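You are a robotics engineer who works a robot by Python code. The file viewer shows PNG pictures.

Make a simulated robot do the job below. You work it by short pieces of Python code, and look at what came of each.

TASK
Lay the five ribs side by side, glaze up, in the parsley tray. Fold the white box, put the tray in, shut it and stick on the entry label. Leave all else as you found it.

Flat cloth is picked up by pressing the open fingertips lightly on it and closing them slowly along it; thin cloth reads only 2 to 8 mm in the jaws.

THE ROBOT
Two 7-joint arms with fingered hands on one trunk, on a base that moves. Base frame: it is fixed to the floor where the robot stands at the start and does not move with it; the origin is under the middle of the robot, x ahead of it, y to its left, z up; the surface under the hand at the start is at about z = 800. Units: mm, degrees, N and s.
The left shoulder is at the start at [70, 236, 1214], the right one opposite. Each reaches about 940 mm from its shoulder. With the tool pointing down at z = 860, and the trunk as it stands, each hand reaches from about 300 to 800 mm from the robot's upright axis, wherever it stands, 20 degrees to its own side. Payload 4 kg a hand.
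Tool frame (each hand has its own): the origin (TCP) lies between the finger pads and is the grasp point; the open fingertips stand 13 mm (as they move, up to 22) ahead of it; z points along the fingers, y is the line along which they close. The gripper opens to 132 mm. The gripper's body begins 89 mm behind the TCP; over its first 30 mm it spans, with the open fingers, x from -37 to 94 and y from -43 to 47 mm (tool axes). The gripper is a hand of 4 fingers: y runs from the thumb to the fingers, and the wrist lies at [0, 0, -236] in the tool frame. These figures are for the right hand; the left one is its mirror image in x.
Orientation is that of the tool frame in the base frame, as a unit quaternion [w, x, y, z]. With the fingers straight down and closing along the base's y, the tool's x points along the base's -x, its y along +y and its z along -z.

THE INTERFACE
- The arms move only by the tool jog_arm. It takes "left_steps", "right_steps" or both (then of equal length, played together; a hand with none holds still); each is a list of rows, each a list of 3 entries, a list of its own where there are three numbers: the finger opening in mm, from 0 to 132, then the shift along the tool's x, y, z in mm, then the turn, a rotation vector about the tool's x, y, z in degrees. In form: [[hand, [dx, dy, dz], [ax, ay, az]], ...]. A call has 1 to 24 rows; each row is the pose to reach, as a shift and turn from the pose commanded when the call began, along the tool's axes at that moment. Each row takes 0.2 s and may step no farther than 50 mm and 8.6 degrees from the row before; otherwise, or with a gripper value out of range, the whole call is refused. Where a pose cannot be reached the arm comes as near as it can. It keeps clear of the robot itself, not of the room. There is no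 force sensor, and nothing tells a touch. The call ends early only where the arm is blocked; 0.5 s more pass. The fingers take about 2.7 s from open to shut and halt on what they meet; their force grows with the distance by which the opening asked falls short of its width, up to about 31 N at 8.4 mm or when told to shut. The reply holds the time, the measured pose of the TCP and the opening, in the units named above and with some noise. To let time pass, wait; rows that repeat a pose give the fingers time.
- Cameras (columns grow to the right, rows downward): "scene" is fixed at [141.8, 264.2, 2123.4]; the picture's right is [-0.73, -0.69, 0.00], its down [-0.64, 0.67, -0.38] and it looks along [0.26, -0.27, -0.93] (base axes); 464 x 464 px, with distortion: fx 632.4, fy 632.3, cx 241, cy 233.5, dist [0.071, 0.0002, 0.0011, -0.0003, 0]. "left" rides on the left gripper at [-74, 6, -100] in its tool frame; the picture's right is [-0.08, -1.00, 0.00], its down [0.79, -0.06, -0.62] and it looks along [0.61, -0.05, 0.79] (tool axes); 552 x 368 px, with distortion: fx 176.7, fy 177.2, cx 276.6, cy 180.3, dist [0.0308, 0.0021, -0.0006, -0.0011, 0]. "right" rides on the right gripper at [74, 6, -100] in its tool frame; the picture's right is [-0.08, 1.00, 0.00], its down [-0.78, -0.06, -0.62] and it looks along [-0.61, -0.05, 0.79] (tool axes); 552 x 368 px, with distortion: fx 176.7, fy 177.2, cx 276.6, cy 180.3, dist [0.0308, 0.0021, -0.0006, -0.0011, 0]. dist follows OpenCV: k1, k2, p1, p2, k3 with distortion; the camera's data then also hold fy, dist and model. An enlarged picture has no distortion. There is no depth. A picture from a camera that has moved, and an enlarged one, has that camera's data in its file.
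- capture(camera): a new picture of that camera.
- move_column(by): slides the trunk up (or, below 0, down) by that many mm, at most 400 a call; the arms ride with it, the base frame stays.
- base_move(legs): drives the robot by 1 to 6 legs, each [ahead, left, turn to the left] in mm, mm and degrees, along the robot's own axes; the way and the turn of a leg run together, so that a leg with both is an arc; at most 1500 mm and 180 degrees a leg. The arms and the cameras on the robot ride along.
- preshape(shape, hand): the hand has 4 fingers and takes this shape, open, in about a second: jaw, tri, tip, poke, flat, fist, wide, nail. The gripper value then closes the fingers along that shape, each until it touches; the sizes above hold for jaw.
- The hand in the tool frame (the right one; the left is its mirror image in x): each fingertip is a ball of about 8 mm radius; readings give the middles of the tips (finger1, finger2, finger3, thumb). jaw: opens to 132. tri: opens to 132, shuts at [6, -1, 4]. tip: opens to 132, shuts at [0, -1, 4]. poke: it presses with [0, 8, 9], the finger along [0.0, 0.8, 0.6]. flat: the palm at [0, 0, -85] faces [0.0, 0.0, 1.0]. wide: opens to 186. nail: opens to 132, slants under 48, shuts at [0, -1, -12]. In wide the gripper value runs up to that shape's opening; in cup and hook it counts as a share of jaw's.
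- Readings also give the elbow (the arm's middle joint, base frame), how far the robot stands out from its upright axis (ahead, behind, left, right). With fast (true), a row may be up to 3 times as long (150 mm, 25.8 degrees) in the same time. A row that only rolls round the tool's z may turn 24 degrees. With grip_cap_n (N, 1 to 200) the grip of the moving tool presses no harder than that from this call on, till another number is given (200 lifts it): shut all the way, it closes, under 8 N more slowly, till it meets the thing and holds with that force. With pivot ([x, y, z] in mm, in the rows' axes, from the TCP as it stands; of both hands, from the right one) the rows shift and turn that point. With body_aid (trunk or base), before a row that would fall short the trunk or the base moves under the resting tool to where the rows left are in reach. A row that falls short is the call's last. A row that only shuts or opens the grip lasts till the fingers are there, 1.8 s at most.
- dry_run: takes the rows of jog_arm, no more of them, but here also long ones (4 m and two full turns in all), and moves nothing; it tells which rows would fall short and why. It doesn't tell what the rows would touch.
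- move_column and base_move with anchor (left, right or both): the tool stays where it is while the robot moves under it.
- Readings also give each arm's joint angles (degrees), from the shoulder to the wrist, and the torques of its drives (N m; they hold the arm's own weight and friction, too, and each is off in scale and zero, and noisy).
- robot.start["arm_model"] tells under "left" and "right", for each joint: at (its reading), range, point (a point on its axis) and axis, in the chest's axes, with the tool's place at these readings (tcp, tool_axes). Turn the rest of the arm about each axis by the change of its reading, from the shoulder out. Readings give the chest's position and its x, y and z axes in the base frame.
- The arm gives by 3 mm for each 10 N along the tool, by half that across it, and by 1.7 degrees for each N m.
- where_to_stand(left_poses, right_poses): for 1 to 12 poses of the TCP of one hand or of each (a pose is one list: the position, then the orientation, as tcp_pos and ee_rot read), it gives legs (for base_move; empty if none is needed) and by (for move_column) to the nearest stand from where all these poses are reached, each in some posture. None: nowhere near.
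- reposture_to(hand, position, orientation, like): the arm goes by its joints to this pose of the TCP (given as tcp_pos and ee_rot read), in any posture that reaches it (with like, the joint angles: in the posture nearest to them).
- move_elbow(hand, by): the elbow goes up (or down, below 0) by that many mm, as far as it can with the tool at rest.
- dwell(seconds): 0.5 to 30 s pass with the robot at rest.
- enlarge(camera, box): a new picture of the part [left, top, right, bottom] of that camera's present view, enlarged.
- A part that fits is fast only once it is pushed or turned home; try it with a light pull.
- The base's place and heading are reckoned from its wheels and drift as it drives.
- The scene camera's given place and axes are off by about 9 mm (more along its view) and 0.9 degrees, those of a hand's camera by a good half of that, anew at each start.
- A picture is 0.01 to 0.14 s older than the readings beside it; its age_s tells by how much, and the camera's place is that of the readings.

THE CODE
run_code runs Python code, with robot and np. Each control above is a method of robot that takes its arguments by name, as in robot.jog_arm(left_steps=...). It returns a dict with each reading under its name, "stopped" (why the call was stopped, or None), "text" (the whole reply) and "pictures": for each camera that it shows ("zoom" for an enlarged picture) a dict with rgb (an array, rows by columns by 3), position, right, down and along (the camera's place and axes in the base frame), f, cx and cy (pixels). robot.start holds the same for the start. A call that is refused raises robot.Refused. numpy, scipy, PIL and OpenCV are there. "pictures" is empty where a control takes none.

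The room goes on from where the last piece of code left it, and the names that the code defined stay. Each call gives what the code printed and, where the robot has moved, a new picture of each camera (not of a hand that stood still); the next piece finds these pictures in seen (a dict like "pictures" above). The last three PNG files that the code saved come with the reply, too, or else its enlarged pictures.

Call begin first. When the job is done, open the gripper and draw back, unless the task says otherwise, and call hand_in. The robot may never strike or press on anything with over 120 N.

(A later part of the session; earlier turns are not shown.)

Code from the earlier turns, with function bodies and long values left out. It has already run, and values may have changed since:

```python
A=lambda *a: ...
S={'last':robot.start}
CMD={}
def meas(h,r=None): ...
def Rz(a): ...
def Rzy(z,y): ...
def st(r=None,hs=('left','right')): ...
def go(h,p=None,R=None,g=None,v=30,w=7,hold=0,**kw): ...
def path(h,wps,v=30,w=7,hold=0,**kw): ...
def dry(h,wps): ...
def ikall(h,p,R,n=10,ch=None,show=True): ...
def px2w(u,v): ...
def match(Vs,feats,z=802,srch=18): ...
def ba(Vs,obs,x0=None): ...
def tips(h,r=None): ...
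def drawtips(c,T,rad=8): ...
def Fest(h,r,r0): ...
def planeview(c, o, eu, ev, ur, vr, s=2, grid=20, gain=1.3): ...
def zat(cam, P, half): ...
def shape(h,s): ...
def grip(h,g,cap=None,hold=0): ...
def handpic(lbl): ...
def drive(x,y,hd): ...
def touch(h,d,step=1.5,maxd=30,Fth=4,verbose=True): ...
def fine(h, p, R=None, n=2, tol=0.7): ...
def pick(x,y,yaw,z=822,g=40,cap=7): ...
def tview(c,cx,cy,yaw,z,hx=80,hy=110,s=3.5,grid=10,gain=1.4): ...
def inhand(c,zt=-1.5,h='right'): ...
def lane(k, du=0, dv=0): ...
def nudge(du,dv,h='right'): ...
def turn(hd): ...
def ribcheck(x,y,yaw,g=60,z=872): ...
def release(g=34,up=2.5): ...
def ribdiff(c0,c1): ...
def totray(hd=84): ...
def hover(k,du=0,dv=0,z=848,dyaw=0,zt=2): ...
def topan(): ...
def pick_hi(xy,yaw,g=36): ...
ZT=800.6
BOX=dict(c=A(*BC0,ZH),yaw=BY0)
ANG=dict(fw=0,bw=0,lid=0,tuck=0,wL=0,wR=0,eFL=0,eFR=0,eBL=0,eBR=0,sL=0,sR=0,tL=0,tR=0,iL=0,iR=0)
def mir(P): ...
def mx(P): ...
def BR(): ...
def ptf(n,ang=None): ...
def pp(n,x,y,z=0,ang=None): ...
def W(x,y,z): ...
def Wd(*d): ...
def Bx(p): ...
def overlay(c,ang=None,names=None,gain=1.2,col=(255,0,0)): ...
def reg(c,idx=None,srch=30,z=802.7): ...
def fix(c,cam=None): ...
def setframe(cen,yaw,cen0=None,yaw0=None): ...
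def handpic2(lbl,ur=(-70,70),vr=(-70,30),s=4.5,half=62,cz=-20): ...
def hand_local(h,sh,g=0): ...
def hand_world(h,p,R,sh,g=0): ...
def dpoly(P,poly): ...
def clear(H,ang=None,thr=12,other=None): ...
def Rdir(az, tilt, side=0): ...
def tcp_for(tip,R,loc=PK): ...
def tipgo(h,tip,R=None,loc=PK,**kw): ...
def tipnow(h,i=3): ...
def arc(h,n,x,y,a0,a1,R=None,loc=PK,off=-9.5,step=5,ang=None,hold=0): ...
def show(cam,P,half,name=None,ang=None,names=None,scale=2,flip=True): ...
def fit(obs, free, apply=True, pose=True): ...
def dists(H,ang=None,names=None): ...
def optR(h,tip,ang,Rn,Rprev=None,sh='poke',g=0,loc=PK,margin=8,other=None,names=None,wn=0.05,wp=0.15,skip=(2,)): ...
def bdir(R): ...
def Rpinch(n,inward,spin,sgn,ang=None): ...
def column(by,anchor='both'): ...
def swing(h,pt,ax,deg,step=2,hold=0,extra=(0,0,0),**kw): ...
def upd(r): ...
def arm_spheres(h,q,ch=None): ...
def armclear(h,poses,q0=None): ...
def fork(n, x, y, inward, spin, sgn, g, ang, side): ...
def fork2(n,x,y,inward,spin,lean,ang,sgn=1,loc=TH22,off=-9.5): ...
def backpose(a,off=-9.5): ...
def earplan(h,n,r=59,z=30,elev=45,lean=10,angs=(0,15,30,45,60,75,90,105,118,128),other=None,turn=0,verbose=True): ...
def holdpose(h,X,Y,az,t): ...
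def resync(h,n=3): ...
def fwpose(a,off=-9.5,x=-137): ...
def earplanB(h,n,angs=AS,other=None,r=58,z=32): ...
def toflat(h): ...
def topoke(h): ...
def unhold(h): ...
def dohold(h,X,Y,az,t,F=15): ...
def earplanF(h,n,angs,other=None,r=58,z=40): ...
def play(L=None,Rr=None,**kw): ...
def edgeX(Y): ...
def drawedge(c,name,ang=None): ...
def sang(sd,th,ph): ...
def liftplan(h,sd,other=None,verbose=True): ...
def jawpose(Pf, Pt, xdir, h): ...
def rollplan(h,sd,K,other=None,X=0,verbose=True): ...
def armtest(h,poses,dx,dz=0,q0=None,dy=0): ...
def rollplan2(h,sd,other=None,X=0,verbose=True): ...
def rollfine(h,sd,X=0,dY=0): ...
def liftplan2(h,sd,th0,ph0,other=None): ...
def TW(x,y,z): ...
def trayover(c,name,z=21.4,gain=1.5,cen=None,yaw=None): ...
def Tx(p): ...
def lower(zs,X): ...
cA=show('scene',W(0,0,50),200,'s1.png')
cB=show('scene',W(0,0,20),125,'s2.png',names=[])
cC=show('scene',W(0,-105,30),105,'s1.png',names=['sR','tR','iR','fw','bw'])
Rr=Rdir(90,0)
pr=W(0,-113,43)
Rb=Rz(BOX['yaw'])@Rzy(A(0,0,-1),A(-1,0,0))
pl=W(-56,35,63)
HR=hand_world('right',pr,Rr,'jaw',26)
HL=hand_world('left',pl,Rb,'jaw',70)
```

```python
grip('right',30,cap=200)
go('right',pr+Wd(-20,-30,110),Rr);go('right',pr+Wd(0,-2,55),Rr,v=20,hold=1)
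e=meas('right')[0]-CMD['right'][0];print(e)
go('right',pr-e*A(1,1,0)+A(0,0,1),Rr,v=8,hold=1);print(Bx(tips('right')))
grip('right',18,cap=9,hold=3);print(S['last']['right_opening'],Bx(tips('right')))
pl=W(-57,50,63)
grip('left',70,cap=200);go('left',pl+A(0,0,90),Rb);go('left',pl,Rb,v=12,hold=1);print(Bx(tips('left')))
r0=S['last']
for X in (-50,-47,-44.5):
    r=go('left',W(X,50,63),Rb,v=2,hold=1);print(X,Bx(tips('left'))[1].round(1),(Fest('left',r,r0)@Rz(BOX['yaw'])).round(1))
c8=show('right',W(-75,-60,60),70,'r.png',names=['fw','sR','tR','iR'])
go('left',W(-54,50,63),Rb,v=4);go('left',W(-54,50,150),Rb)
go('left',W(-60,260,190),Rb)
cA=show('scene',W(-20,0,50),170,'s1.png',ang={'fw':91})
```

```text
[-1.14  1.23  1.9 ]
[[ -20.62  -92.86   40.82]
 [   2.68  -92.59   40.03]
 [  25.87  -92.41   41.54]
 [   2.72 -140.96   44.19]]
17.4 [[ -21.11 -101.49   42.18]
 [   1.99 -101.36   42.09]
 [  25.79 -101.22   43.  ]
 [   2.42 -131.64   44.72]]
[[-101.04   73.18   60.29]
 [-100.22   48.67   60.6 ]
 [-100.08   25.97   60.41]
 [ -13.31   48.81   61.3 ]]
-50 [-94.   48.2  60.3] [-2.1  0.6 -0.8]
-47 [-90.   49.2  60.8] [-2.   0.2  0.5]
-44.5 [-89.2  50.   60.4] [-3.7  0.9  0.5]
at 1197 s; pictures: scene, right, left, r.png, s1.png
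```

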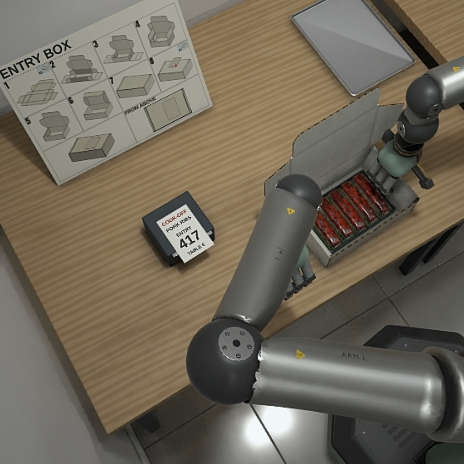

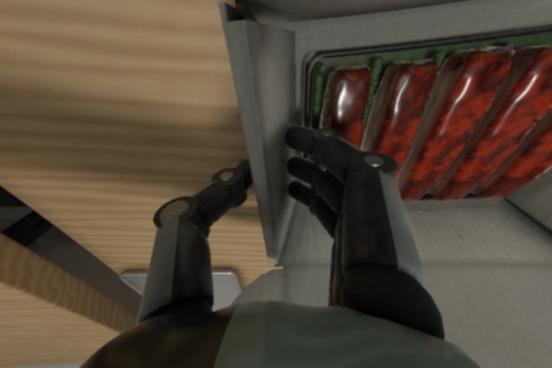

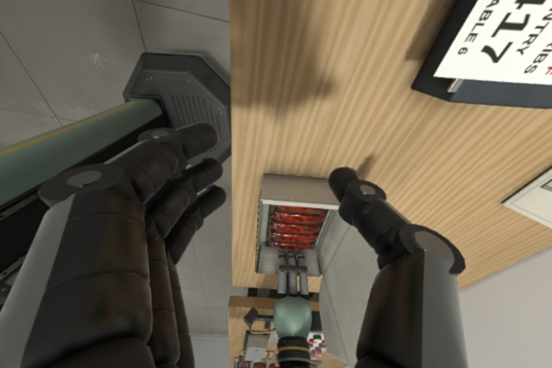

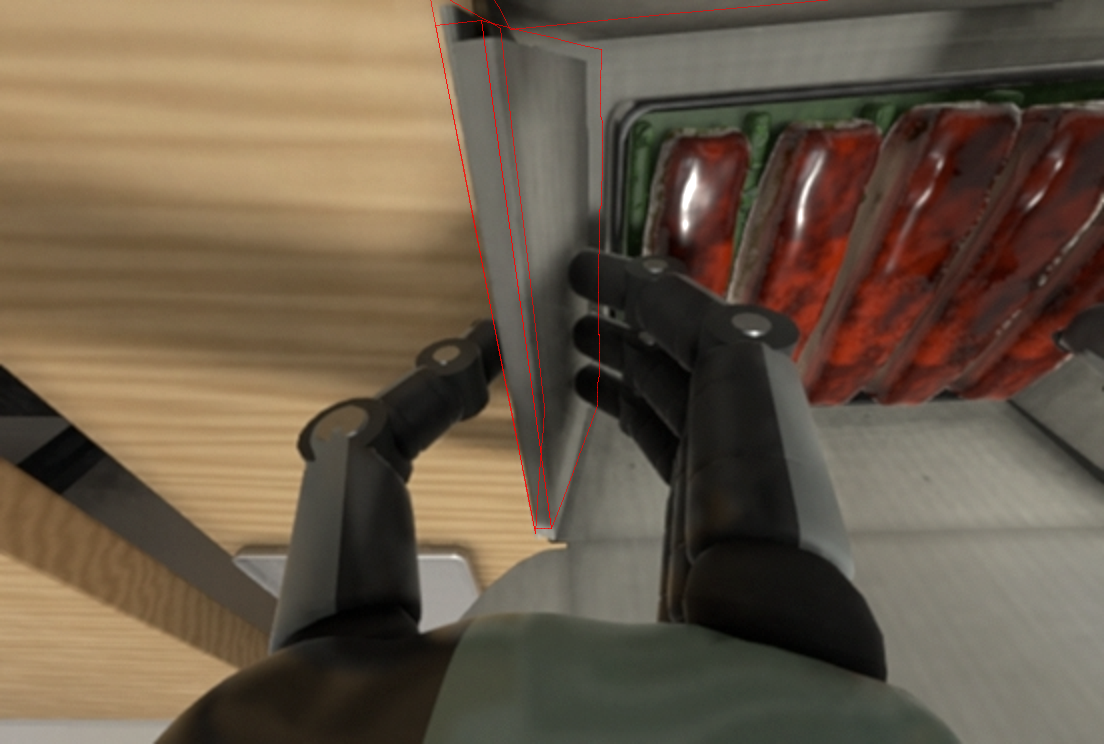

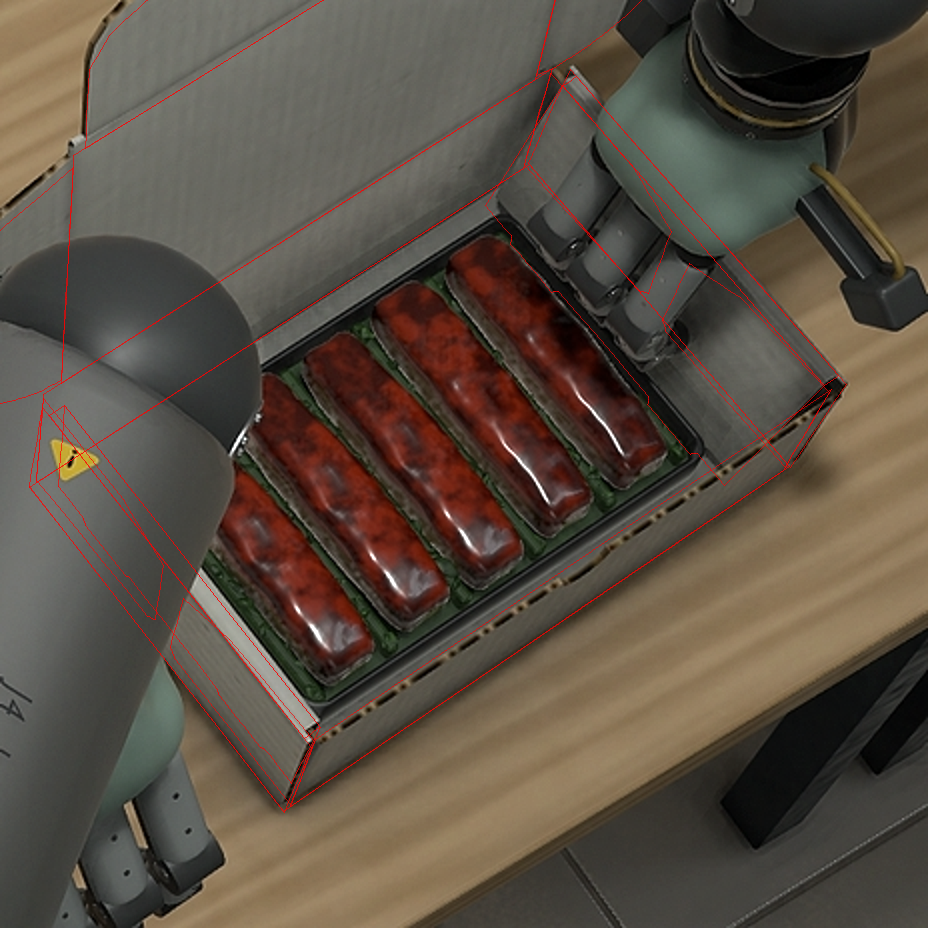

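```python
ANG['fw']=90
grip('right',22,cap=25,hold=1)
go('right',CMD['right'][0]+A(0,0,-8),v=3,hold=1);print(S['last']['right_opening'],Bx(tips('right'))[[1,3]].round(1).tolist(),(meas('right')[0]-CMD['right'][0]).round(1))
for g,dy,dz in [(18,-1,0.5),(14,-1.5,0.5),(10,-1.5,0.5),(0,-0.5,0)]:
    r=go('right',CMD['right'][0]+Wd(0,dy,dz),g=g,hold=3);print(g,r['right_opening'],Bx(tips('right'))[[1,3]].round(1).tolist(),(meas('right')[0]-CMD['right'][0]).round(1))
c8=show('right',W(-30,-110,30),70,'r.png',names=[])
cA=show('scene',W(0,-100,30),110,'s1.png',names=[])
```

```text
22.7 [[2.7, -94.0, 33.0], [3.1, -134.3, 36.6]] [ 1.4 -0.   2.7]
18 15.5 [[2.7, -101.4, 35.1], [2.3, -130.2, 37.4]] [ 0.7 -0.9  2.8]
14 12.2 [[2.1, -103.4, 34.2], [3.1, -135.2, 35.4]] [ 1.1 -1.6  2.6]
10 9.4 [[1.5, -106.1, 33.0], [1.0, -133.2, 35.2]] [-0.2 -0.6  1.7]
0 6.5 [[2.6, -108.6, 34.3], [2.3, -129.2, 36.6]] [ 0.6 -1.3  1.9]
at 1204 s; pictures: scene, right, r.png, s1.png
```

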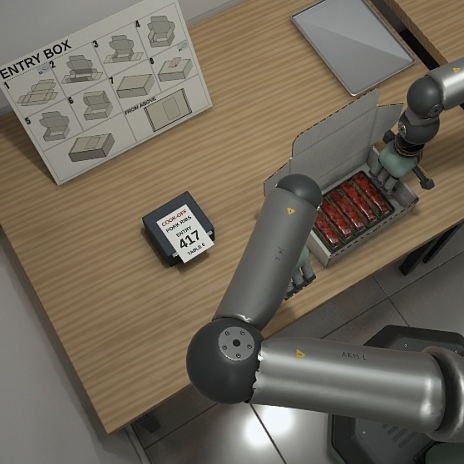

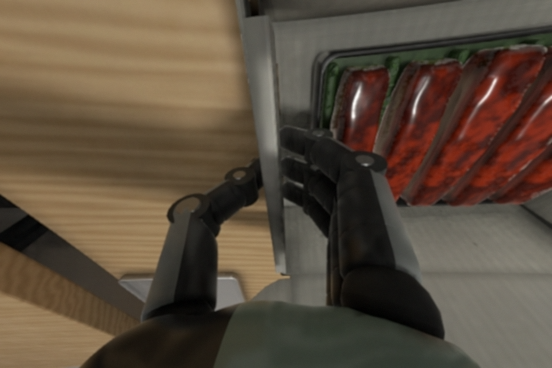

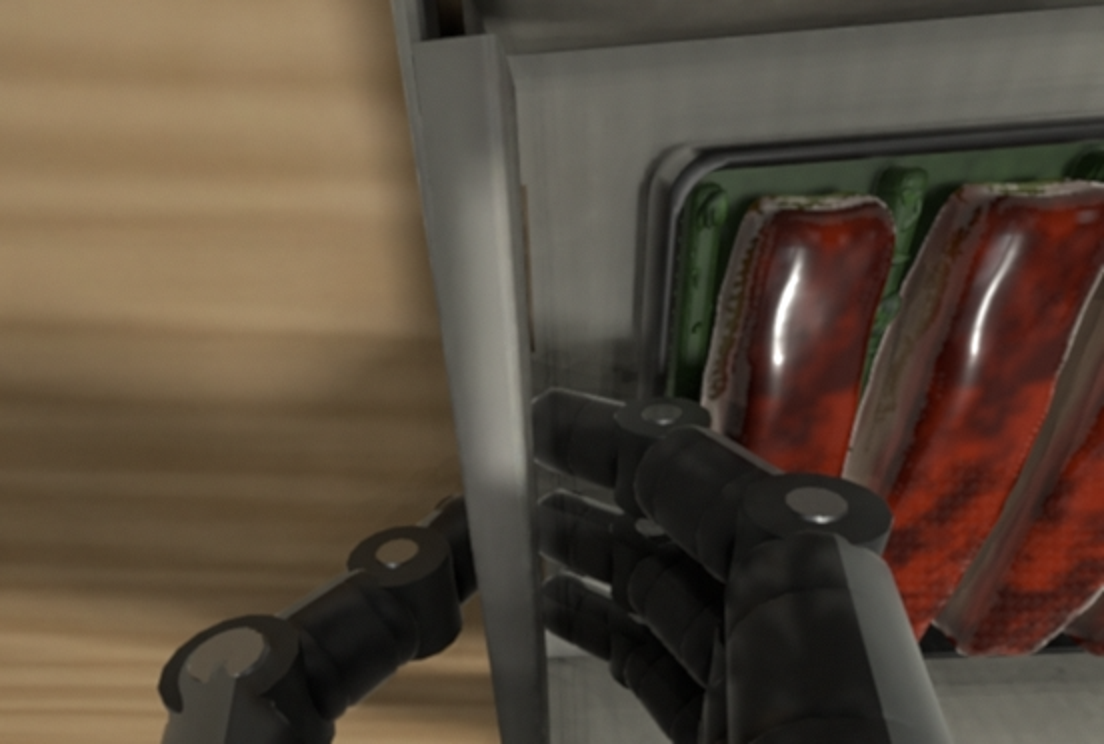

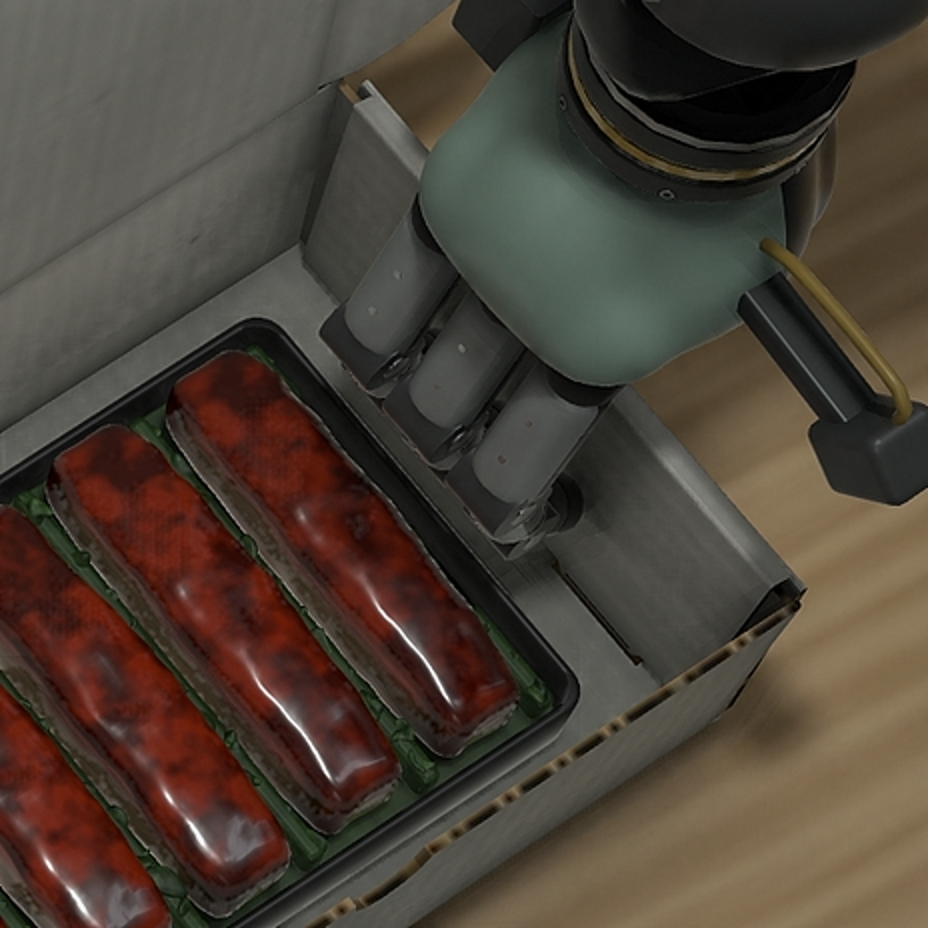

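```python
r0=S['last']
r=go('right',CMD['right'][0]+A(0,0,-5),v=1.5,hold=2);print(r['right_opening'],Bx(tips('right'))[[1,3]].round(1).tolist(),(meas('right')[0]-CMD['right'][0]).round(1),Fest('right',r,r0))
go('right',CMD['right'][0]+A(0,0,3.5),v=2)
grip('right',24,hold=3)
go('right',CMD['right'][0]+A(0,0,60),v=12)
c8=show('right',W(-30,-110,30),90,'r.png',names=[])
cA=show('scene',W(0,-100,30),110,'s1.png',names=[])
```

```text
7.2 [[2.8, -107.0, 31.6], [2.4, -127.7, 33.9]] [1.  0.2 4.2] [-1.38 -1.    8.49]
at 1210 s; pictures: scene, right, r.png, s1.png
```

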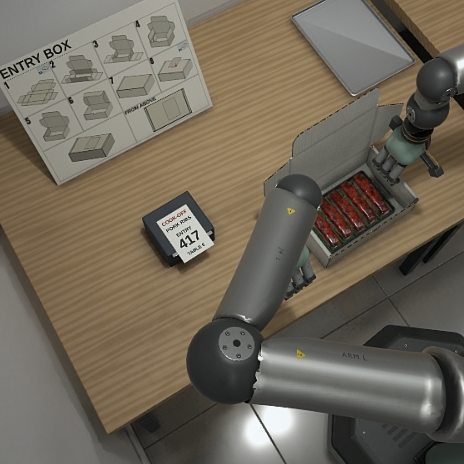

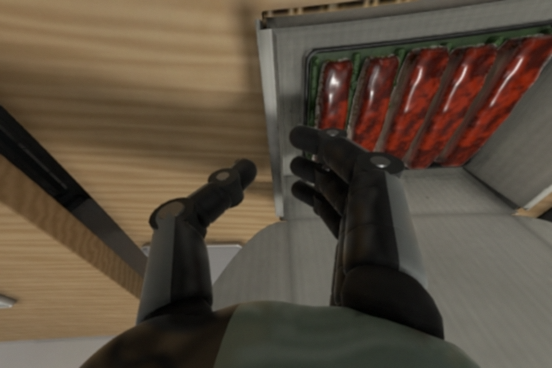

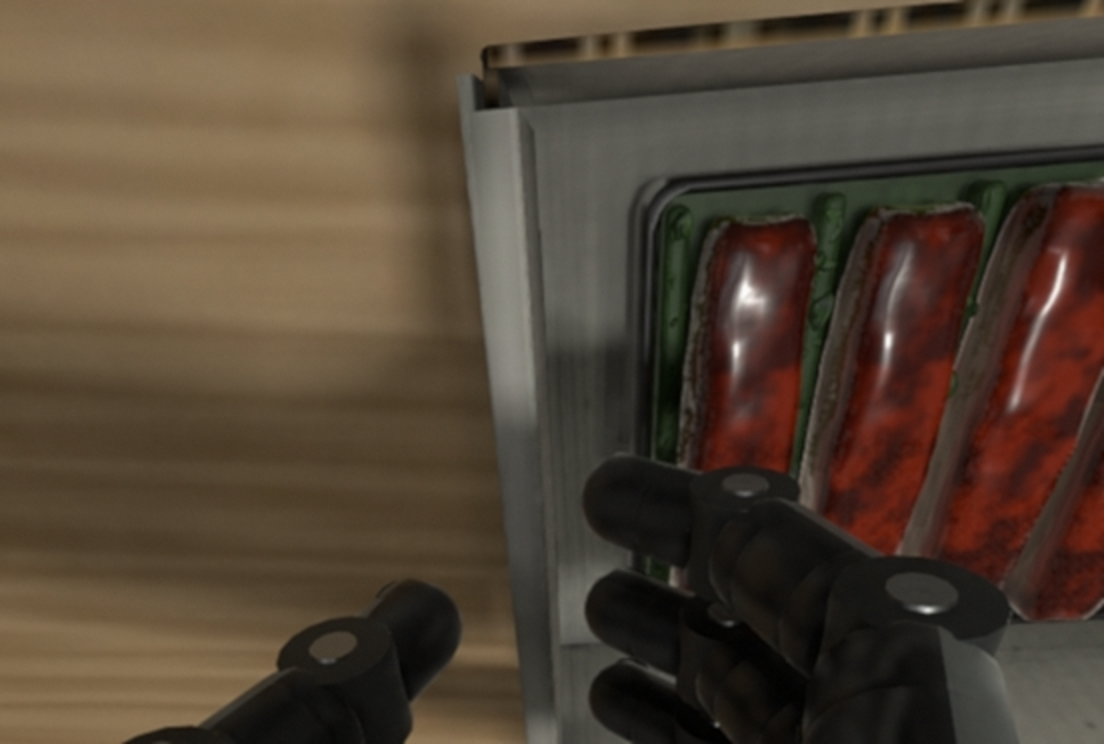

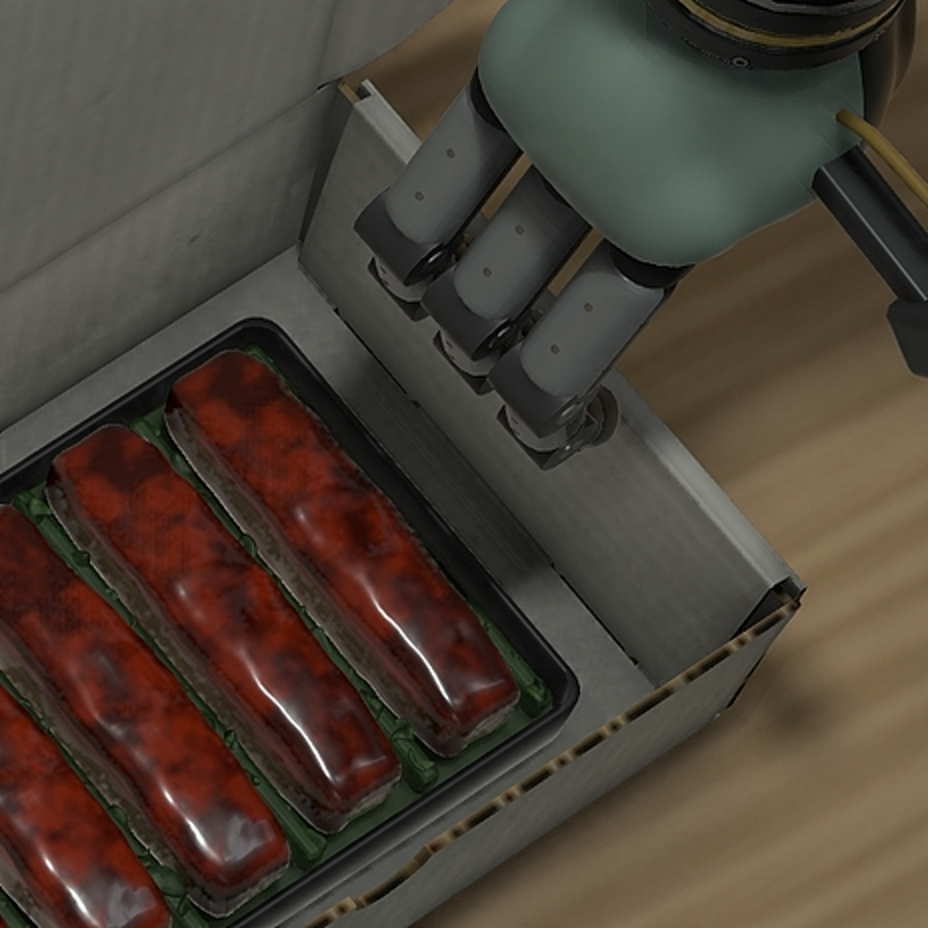

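```python
ANG.update({'iR':89,'sR':89})
grip('right',0,cap=200,hold=3);print(Bx(tips('right')))
d=A(0,-116.0,0)-Bx(tips('right'))[1];d[2]=0;d[0]=0
go('right',CMD['right'][0]+Wd(*d)+A(0,0,-4),v=5,hold=1);print(Bx(tips('right')))
print(touch('right',(0,0,-1),step=1.5,maxd=16,Fth=14));print(Bx(tips('right')))
go('right',CMD['right'][0]+A(0,0,25),v=5)
go('right',CMD['right'][0]+Wd(-30,-50,70))
cA=show('scene',W(0,-100,30),110,'s1.png',names=[])
```

```text
[[ -21.65 -128.91  100.46]
 [   0.12 -107.6    91.14]
 [  23.14 -127.17  100.65]
 [   0.7  -113.75   99.77]]
[[ -22.79 -129.85   91.31]
 [   0.89 -114.9    85.64]
 [  23.41 -128.8    91.92]
 [   0.48 -124.85   94.69]]
1.5 [ 331.3 -463.   894.4] lag 3.3 [-0.09  0.04  2.5 ]
3.0 [ 331.6 -464.1  894.2] lag 4.6 [-1.08  1.25  2.65]
4.5 [ 331.5 -464.5  894.1] lag 6.0 [-2.71  0.8   6.37]
6.0 [ 331.6 -464.1  893.7] lag 7.1 [-3.84  0.71 10.79]
7.5 [ 332.  -462.5  894.4] lag 9.3 [-4.74  0.19 14.26]
[ 332.  -462.5  894.4]
[[ -21.37 -128.24   91.56]
 [   1.04 -114.31   87.3 ]
 [  24.73 -128.69   91.84]
 [   1.51 -122.22   93.8 ]]
at 1227 s; pictures: scene, right, s1.png
```

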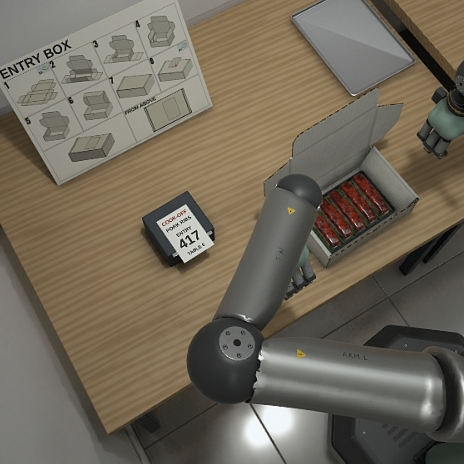

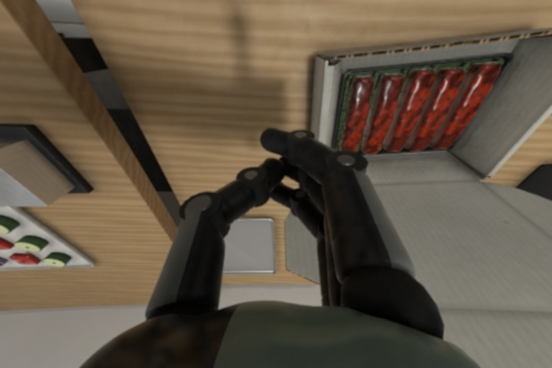

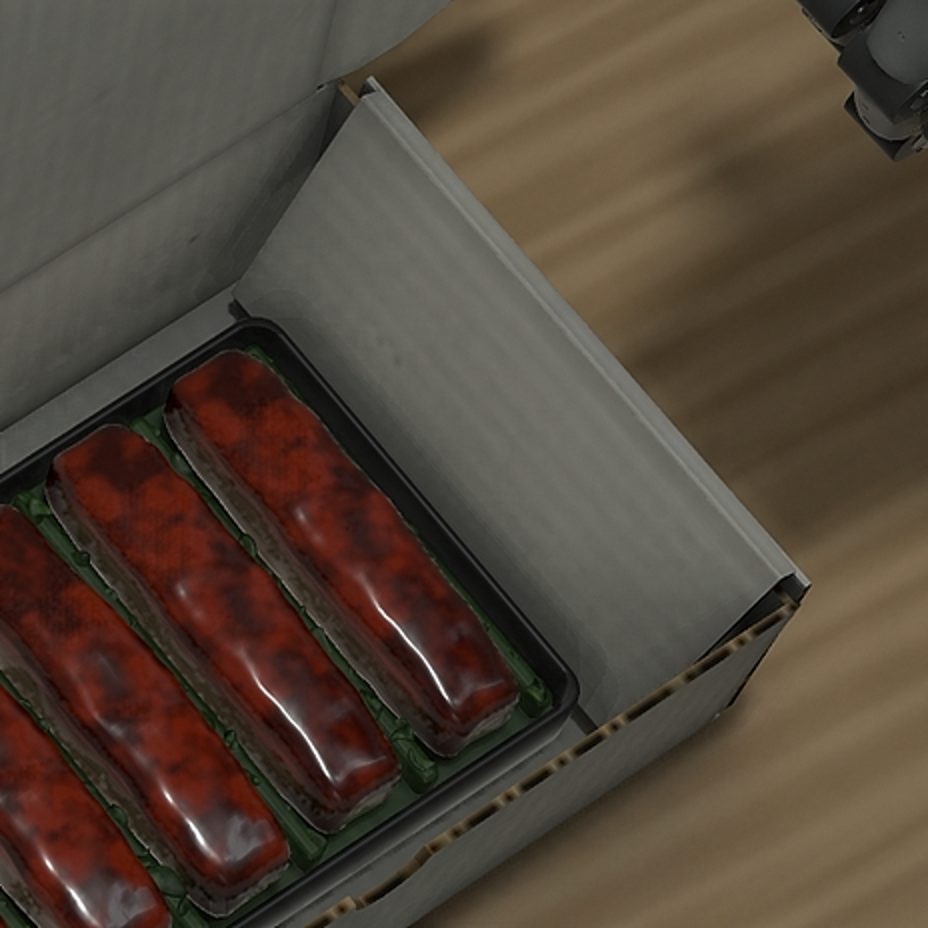

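```python
def relock(h,sd,X=0,press=3.0):
    sy=1 if sd=='L' else -1
    Rr=Rdir(-sy*90,0);pr=W(X,sy*113.5,36)
    grip(h,28,cap=25,hold=1)
    go(h,pr+Wd(0,sy*2,75),Rr,v=25,hold=1);e=meas(h)[0]-CMD[h][0]
    go(h,pr-e*A(1,1,0)+A(0,0,0),Rr,v=8,hold=1);print(Bx(tips(h))[[1,3]].round(1).tolist())
    for g,dy,dz in [(22,0.5,0),(18,1,0.5),(14,1.5,0.5),(10,1.5,0.5),(0,0.5,0)]:
        r=go(h,CMD[h][0]+Wd(0,sy*dy,dz),g=g,hold=2);print(g,r[h+'_opening'],Bx(tips(h))[[1,3]].round(1).tolist(),(meas(h)[0]-CMD[h][0]).round(1))
relock('right','R')
c8=show('left',W(-10,-113,20),60,'l1.png',names=[])
cA=show('scene',W(-30,-110,20),60,'s1.png',names=[])
```

```text
[[2.4, -92.4, 33.7], [3.0, -138.2, 35.0]]
22 23.1 [[0.2, -97.7, 33.1], [0.4, -138.6, 34.5]] [ 0.  -0.9  2. ]
18 19.0 [[0.3, -100.4, 32.8], [0.2, -136.5, 33.8]] [ 0.7 -0.2  1.8]
14 12.5 [[0.7, -105.0, 32.8], [0.9, -137.3, 34.7]] [ 1.  -1.6  2.1]
10 10.0 [[-1.3, -106.0, 33.6], [-1.1, -134.2, 34.3]] [-0.6  1.   0.8]
0 4.4 [[-0.5, -107.1, 32.6], [-0.9, -129.1, 35.0]] [-0.8  1.   0.5]
at 1241 s; pictures: scene, right, l1.png, s1.png
```

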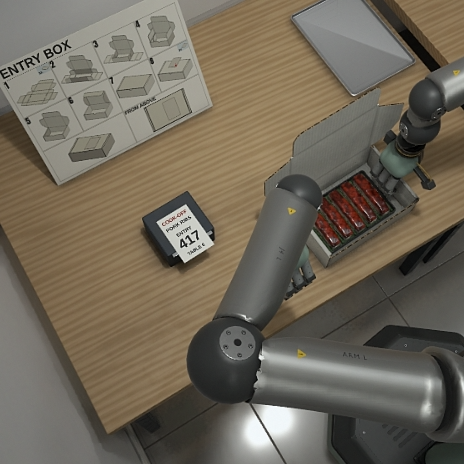

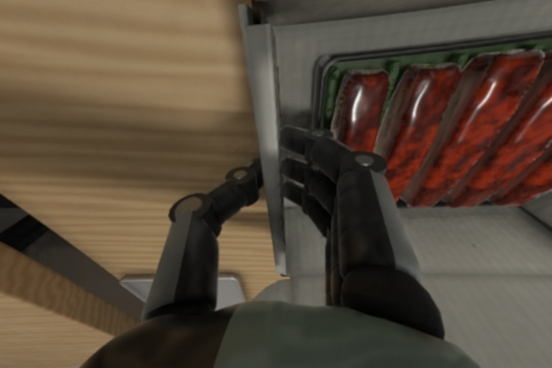

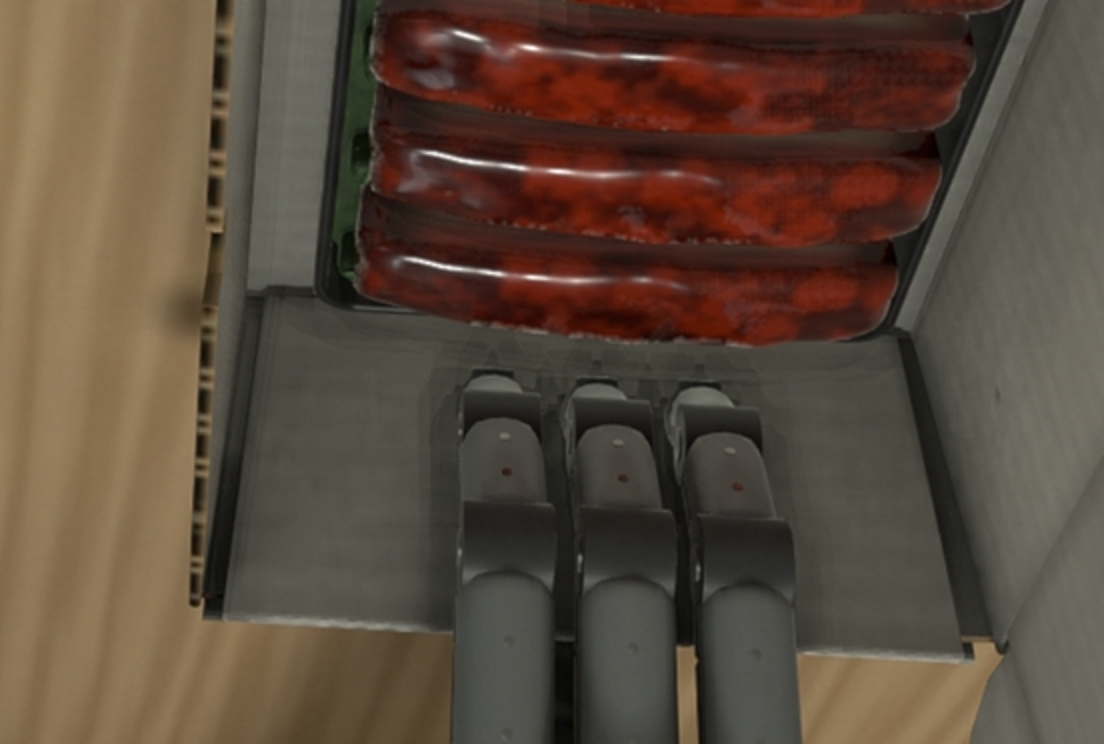

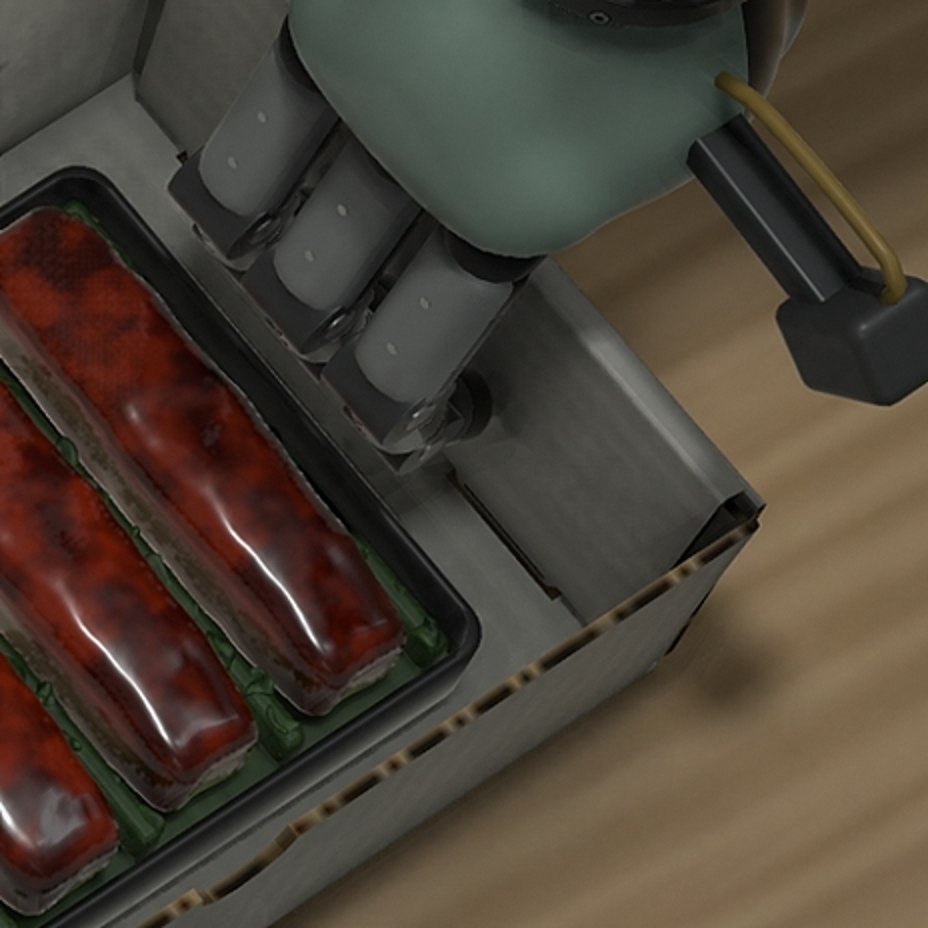

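```python
cA=show('scene',W(70,30,170),200,'s1.png')
def tuckfork(ang,u=25,w=82,beta=67,sig=15,g=14,n=10,out=0):
    Rn,_=ptf('tuck',ang);U,Wv,N=Rn.T
    s=np.radians(sig);b=np.radians(beta)
    z=-Wv*np.cos(s)-U*np.sin(s);up=U*np.cos(s)-Wv*np.sin(s);y=up*np.cos(b)-N*np.sin(b)
    R=np.c_[np.cross(y,z),y,z]
    return pp('tuck',302+u,w,n,ang)-R@A(0,-g/2-9,3.5)-z*out,R
HR=hand_world('right',*meas('right'),'jaw',6)
TP=[]
for bw,lid,a in [(ANG['bw'],ANG['lid'],0),(91,6,0),(91,20,20),(91,30,45),(91,35,70),(91,35,100),(91,35,112)]:
    an={'bw':bw,'lid':lid,'tuck':a};p,R=tuckfork(an);TP.append((p,R))
    Rn,t=ptf('tuck',an);F=[((p+R@A(x,15,5))-pp('tuck',302,0,0,an))@Rn for x in (-23,0,23)]
    print(lid,a,Bx(p).round(0),bdir(R),np.round(F).tolist(),clear(hand_world('left',p,R,'jaw',14),an,thr=8,other=HR if a==0 else None))
p,R=tuckfork({},out=70)
ikall('left',p,R,n=8);print(S['last']['left_joint angles'])
print(armtest('left',[(p,R)]+TP,0))
```

```text
-1.4335738171518857 0 [104.  84. 255.] z=[-0.02 -0.97 -0.26] y=[ 0.95 -0.1   0.29] [[57.0, 72.0, -10.0], [36.0, 77.0, -19.0], [16.0, 83.0, -28.0]] tuck/ftip:1 tuck/ttip:1 hands ttip-wrist:162
6 0 [ 60.  84. 256.] z=[ 0.03 -0.97 -0.26] y=[ 0.87 -0.1   0.49] [[57.0, 72.0, -10.0], [36.0, 77.0, -19.0], [16.0, 83.0, -28.0]] tuck/ftip:1 tuck/ttip:1 hands ftip-wrist:141
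20 20 [  5.  84. 242.] z=[ 0.17 -0.97 -0.2 ] y=[ 0.45 -0.1   0.89] [[57.0, 72.0, -10.0], [36.0, 77.0, -19.0], [16.0, 83.0, -28.0]] tuck/ftip:1 tuck/ttip:1
30 45 [-31.  84. 215.] z=[ 0.25 -0.97 -0.06] y=[-0.14 -0.1   0.98] [[57.0, 72.0, -10.0], [36.0, 77.0, -19.0], [16.0, 83.0, -28.0]] tuck/ftip:1 tuck/ttip:1
35 70 [-44.  84. 191.] z=[ 0.25 -0.97  0.07] y=[-0.62 -0.1   0.78] [[57.0, 72.0, -10.0], [36.0, 77.0, -19.0], [16.0, 83.0, -28.0]] tuck/ftip:1 tuck/ttip:1
35 100 [-38.  84. 176.] z=[ 0.18 -0.97  0.19] y=[-0.92 -0.1   0.37] [[57.0, 72.0, -10.0], [36.0, 77.0, -19.0], [16.0, 83.0, -28.0]] tuck/ftip:1 tuck/ttip:1 wL/thumb:7
35 112 [-33.  84. 171.] z=[ 0.14 -0.97  0.22] y=[-0.98 -0.1   0.17] [[57.0, 72.0, -10.0], [36.0, 77.0, -19.0], [16.0, 83.0, -28.0]] lid/ttip:6 lid/thumb:3 tuck/ftip:1 tuck/ttip:1 wL/thumb:-2
left [ 73.  47. -82.  68. -48.  61. 106.] margin 36 elbow [ 253.  151. 1249.]
[111.2, 50.0, -120.7, 120.7, -71.3, 4.4, -25.5]
maxerr 0 minmargin 7@0 skewer 762 zmin 920 elbow 57..108 qend [ 27.  50. -66.  87.  -6.  61. -39.]
at 1241 s; pictures: s1.png
```

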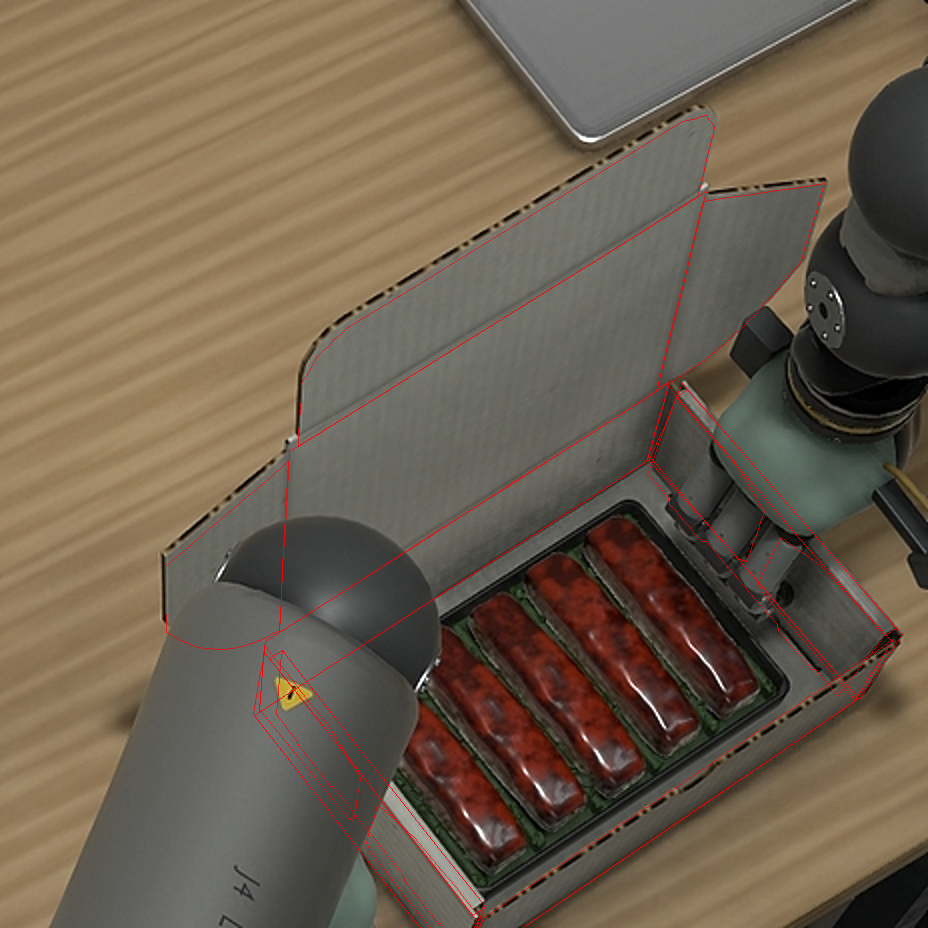

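```python
p,R=tuckfork({},out=60,beta=80,g=14);R1=Rdir(-90,70)
wps=[(W(-20,270,260),Rdir(-90,30)),(W(20,250,290),R1),(p+Wd(-10,50,20),R),(p,R)]
print(dry('left',wps))
grip('left',36,cap=200)
path('left',wps,w=8,hold=2);st()
c7=show('left',pp('tuck',335,100),110,'l.png',names=['tuck','lid','wL'])
cA=show('scene',W(90,90,240),120,'s1.png',names=['tuck','lid','wL'])
Rn,t=ptf('tuck');print((tips('left')-pp('tuck',302,0,0))@Rn)
```

```text
every row is in reach
left fingertips at the last pose, as now bent (base frame): [[525.0, -243.0, 1094.0], [528.0, -237.0, 1072.0], [530.0, -232.0, 1050.0], [445.0, -214.0, 1066.0]]
l: p=[ 487.8 -222.3 1070.6] err=[-0.23 -1.5   2.73] aerr=0.3 z=[-0.21 -0.94 -0.26] y=[ 0.97 -0.24  0.08] open=36.3 q=[ 69.  46. -76.  69. -54.  57. 116.] elb=[ 252.  144. 1237.]
r: p=[ 331.6 -456.8  839.3] err=[0.12 0.58 1.2 ] aerr=0.4 z=[ 0. -0. -1.] y=[ 0.2   0.98 -0.  ] open=4.0 q=[  89.   24. -120.   97.  -59.   -6.   75.] elb=[ 212. -668. 1302.]
t 1250.5 base [-132.9, -263.9, -8.1] chest z 1324.8 stopped None
[[ 71.83 129.04 -26.92]
 [ 49.82 135.15 -31.52]
 [ 28.07 140.87 -34.73]
 [ 41.59 138.97  21.84]]
at 1251 s; pictures: scene, left, l.png, s1.png
```

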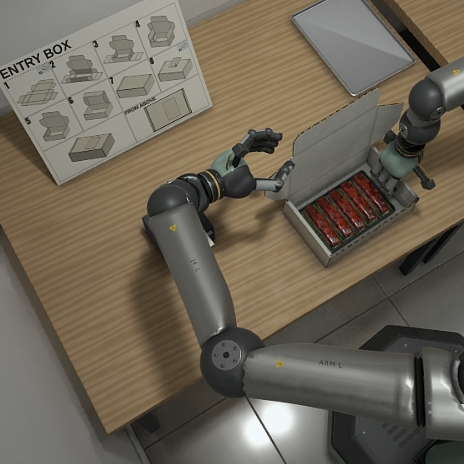

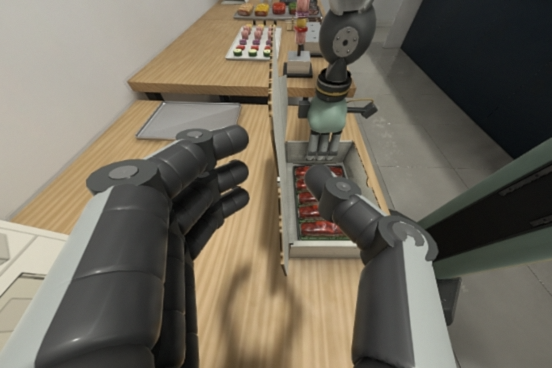

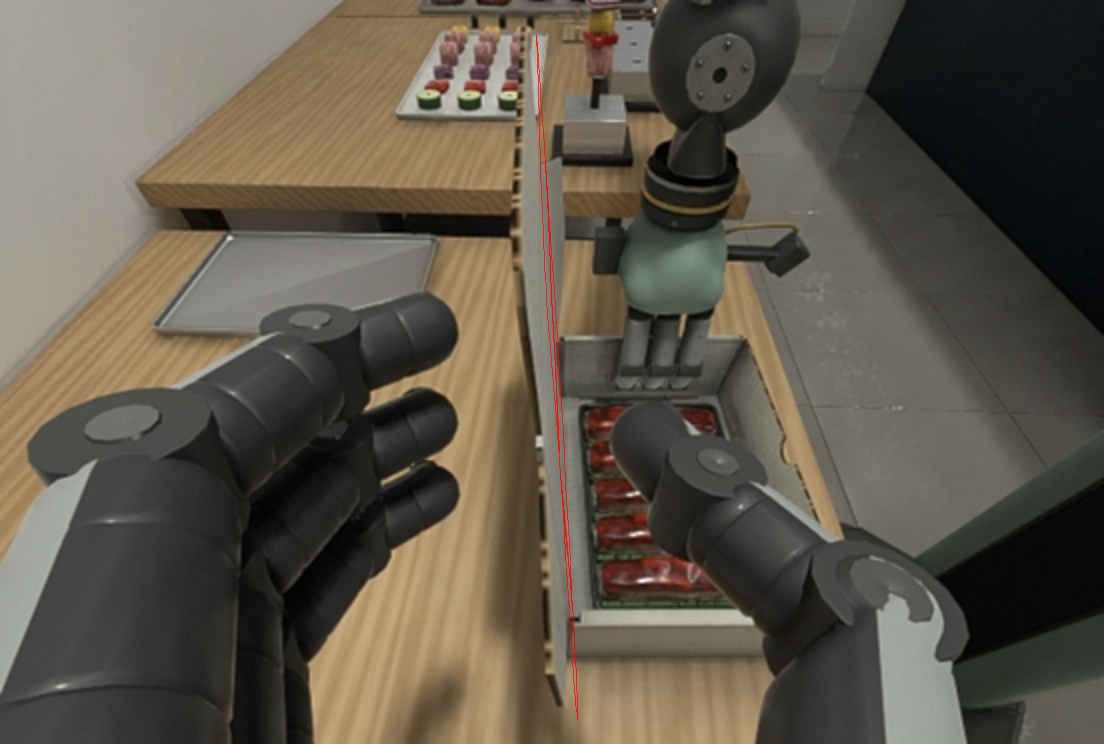

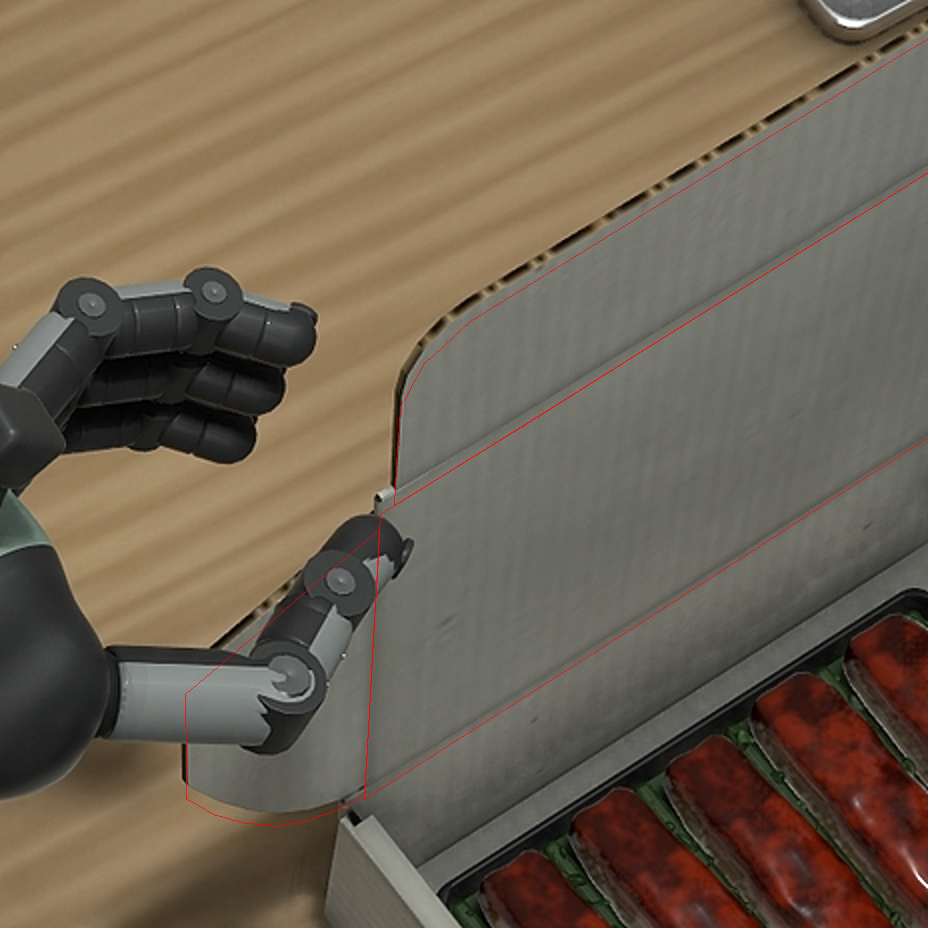

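```python
ANG['bw']=85.2
DZ=A(0,0,-2.5)
p,R=tuckfork({},beta=80);go('left',p+DZ,R,v=12)
p,R=tuckfork({});go('left',p+DZ,R,g=15,w=4,hold=2)
wps=[tuckfork({'bw':b,'lid':l,'tuck':a}) for b,l,a in [(88,0,1),(91.5,2,3),(91.5,4,5)]]
path('left',[(p+DZ,R) for p,R in wps],v=8,hold=2)
c7=show('left',W(40,-40,110),150,'l.png',ang={'bw':91,'lid':4,'tuck':4},names=['tuck','lid','wL','bw'])
cA=show('scene',W(30,-110,40),90,'s1.png',ang={'bw':91,'lid':4},names=['bw','fw'])
```

```text
at 1256 s; pictures: scene, left, l.png, s1.png
```

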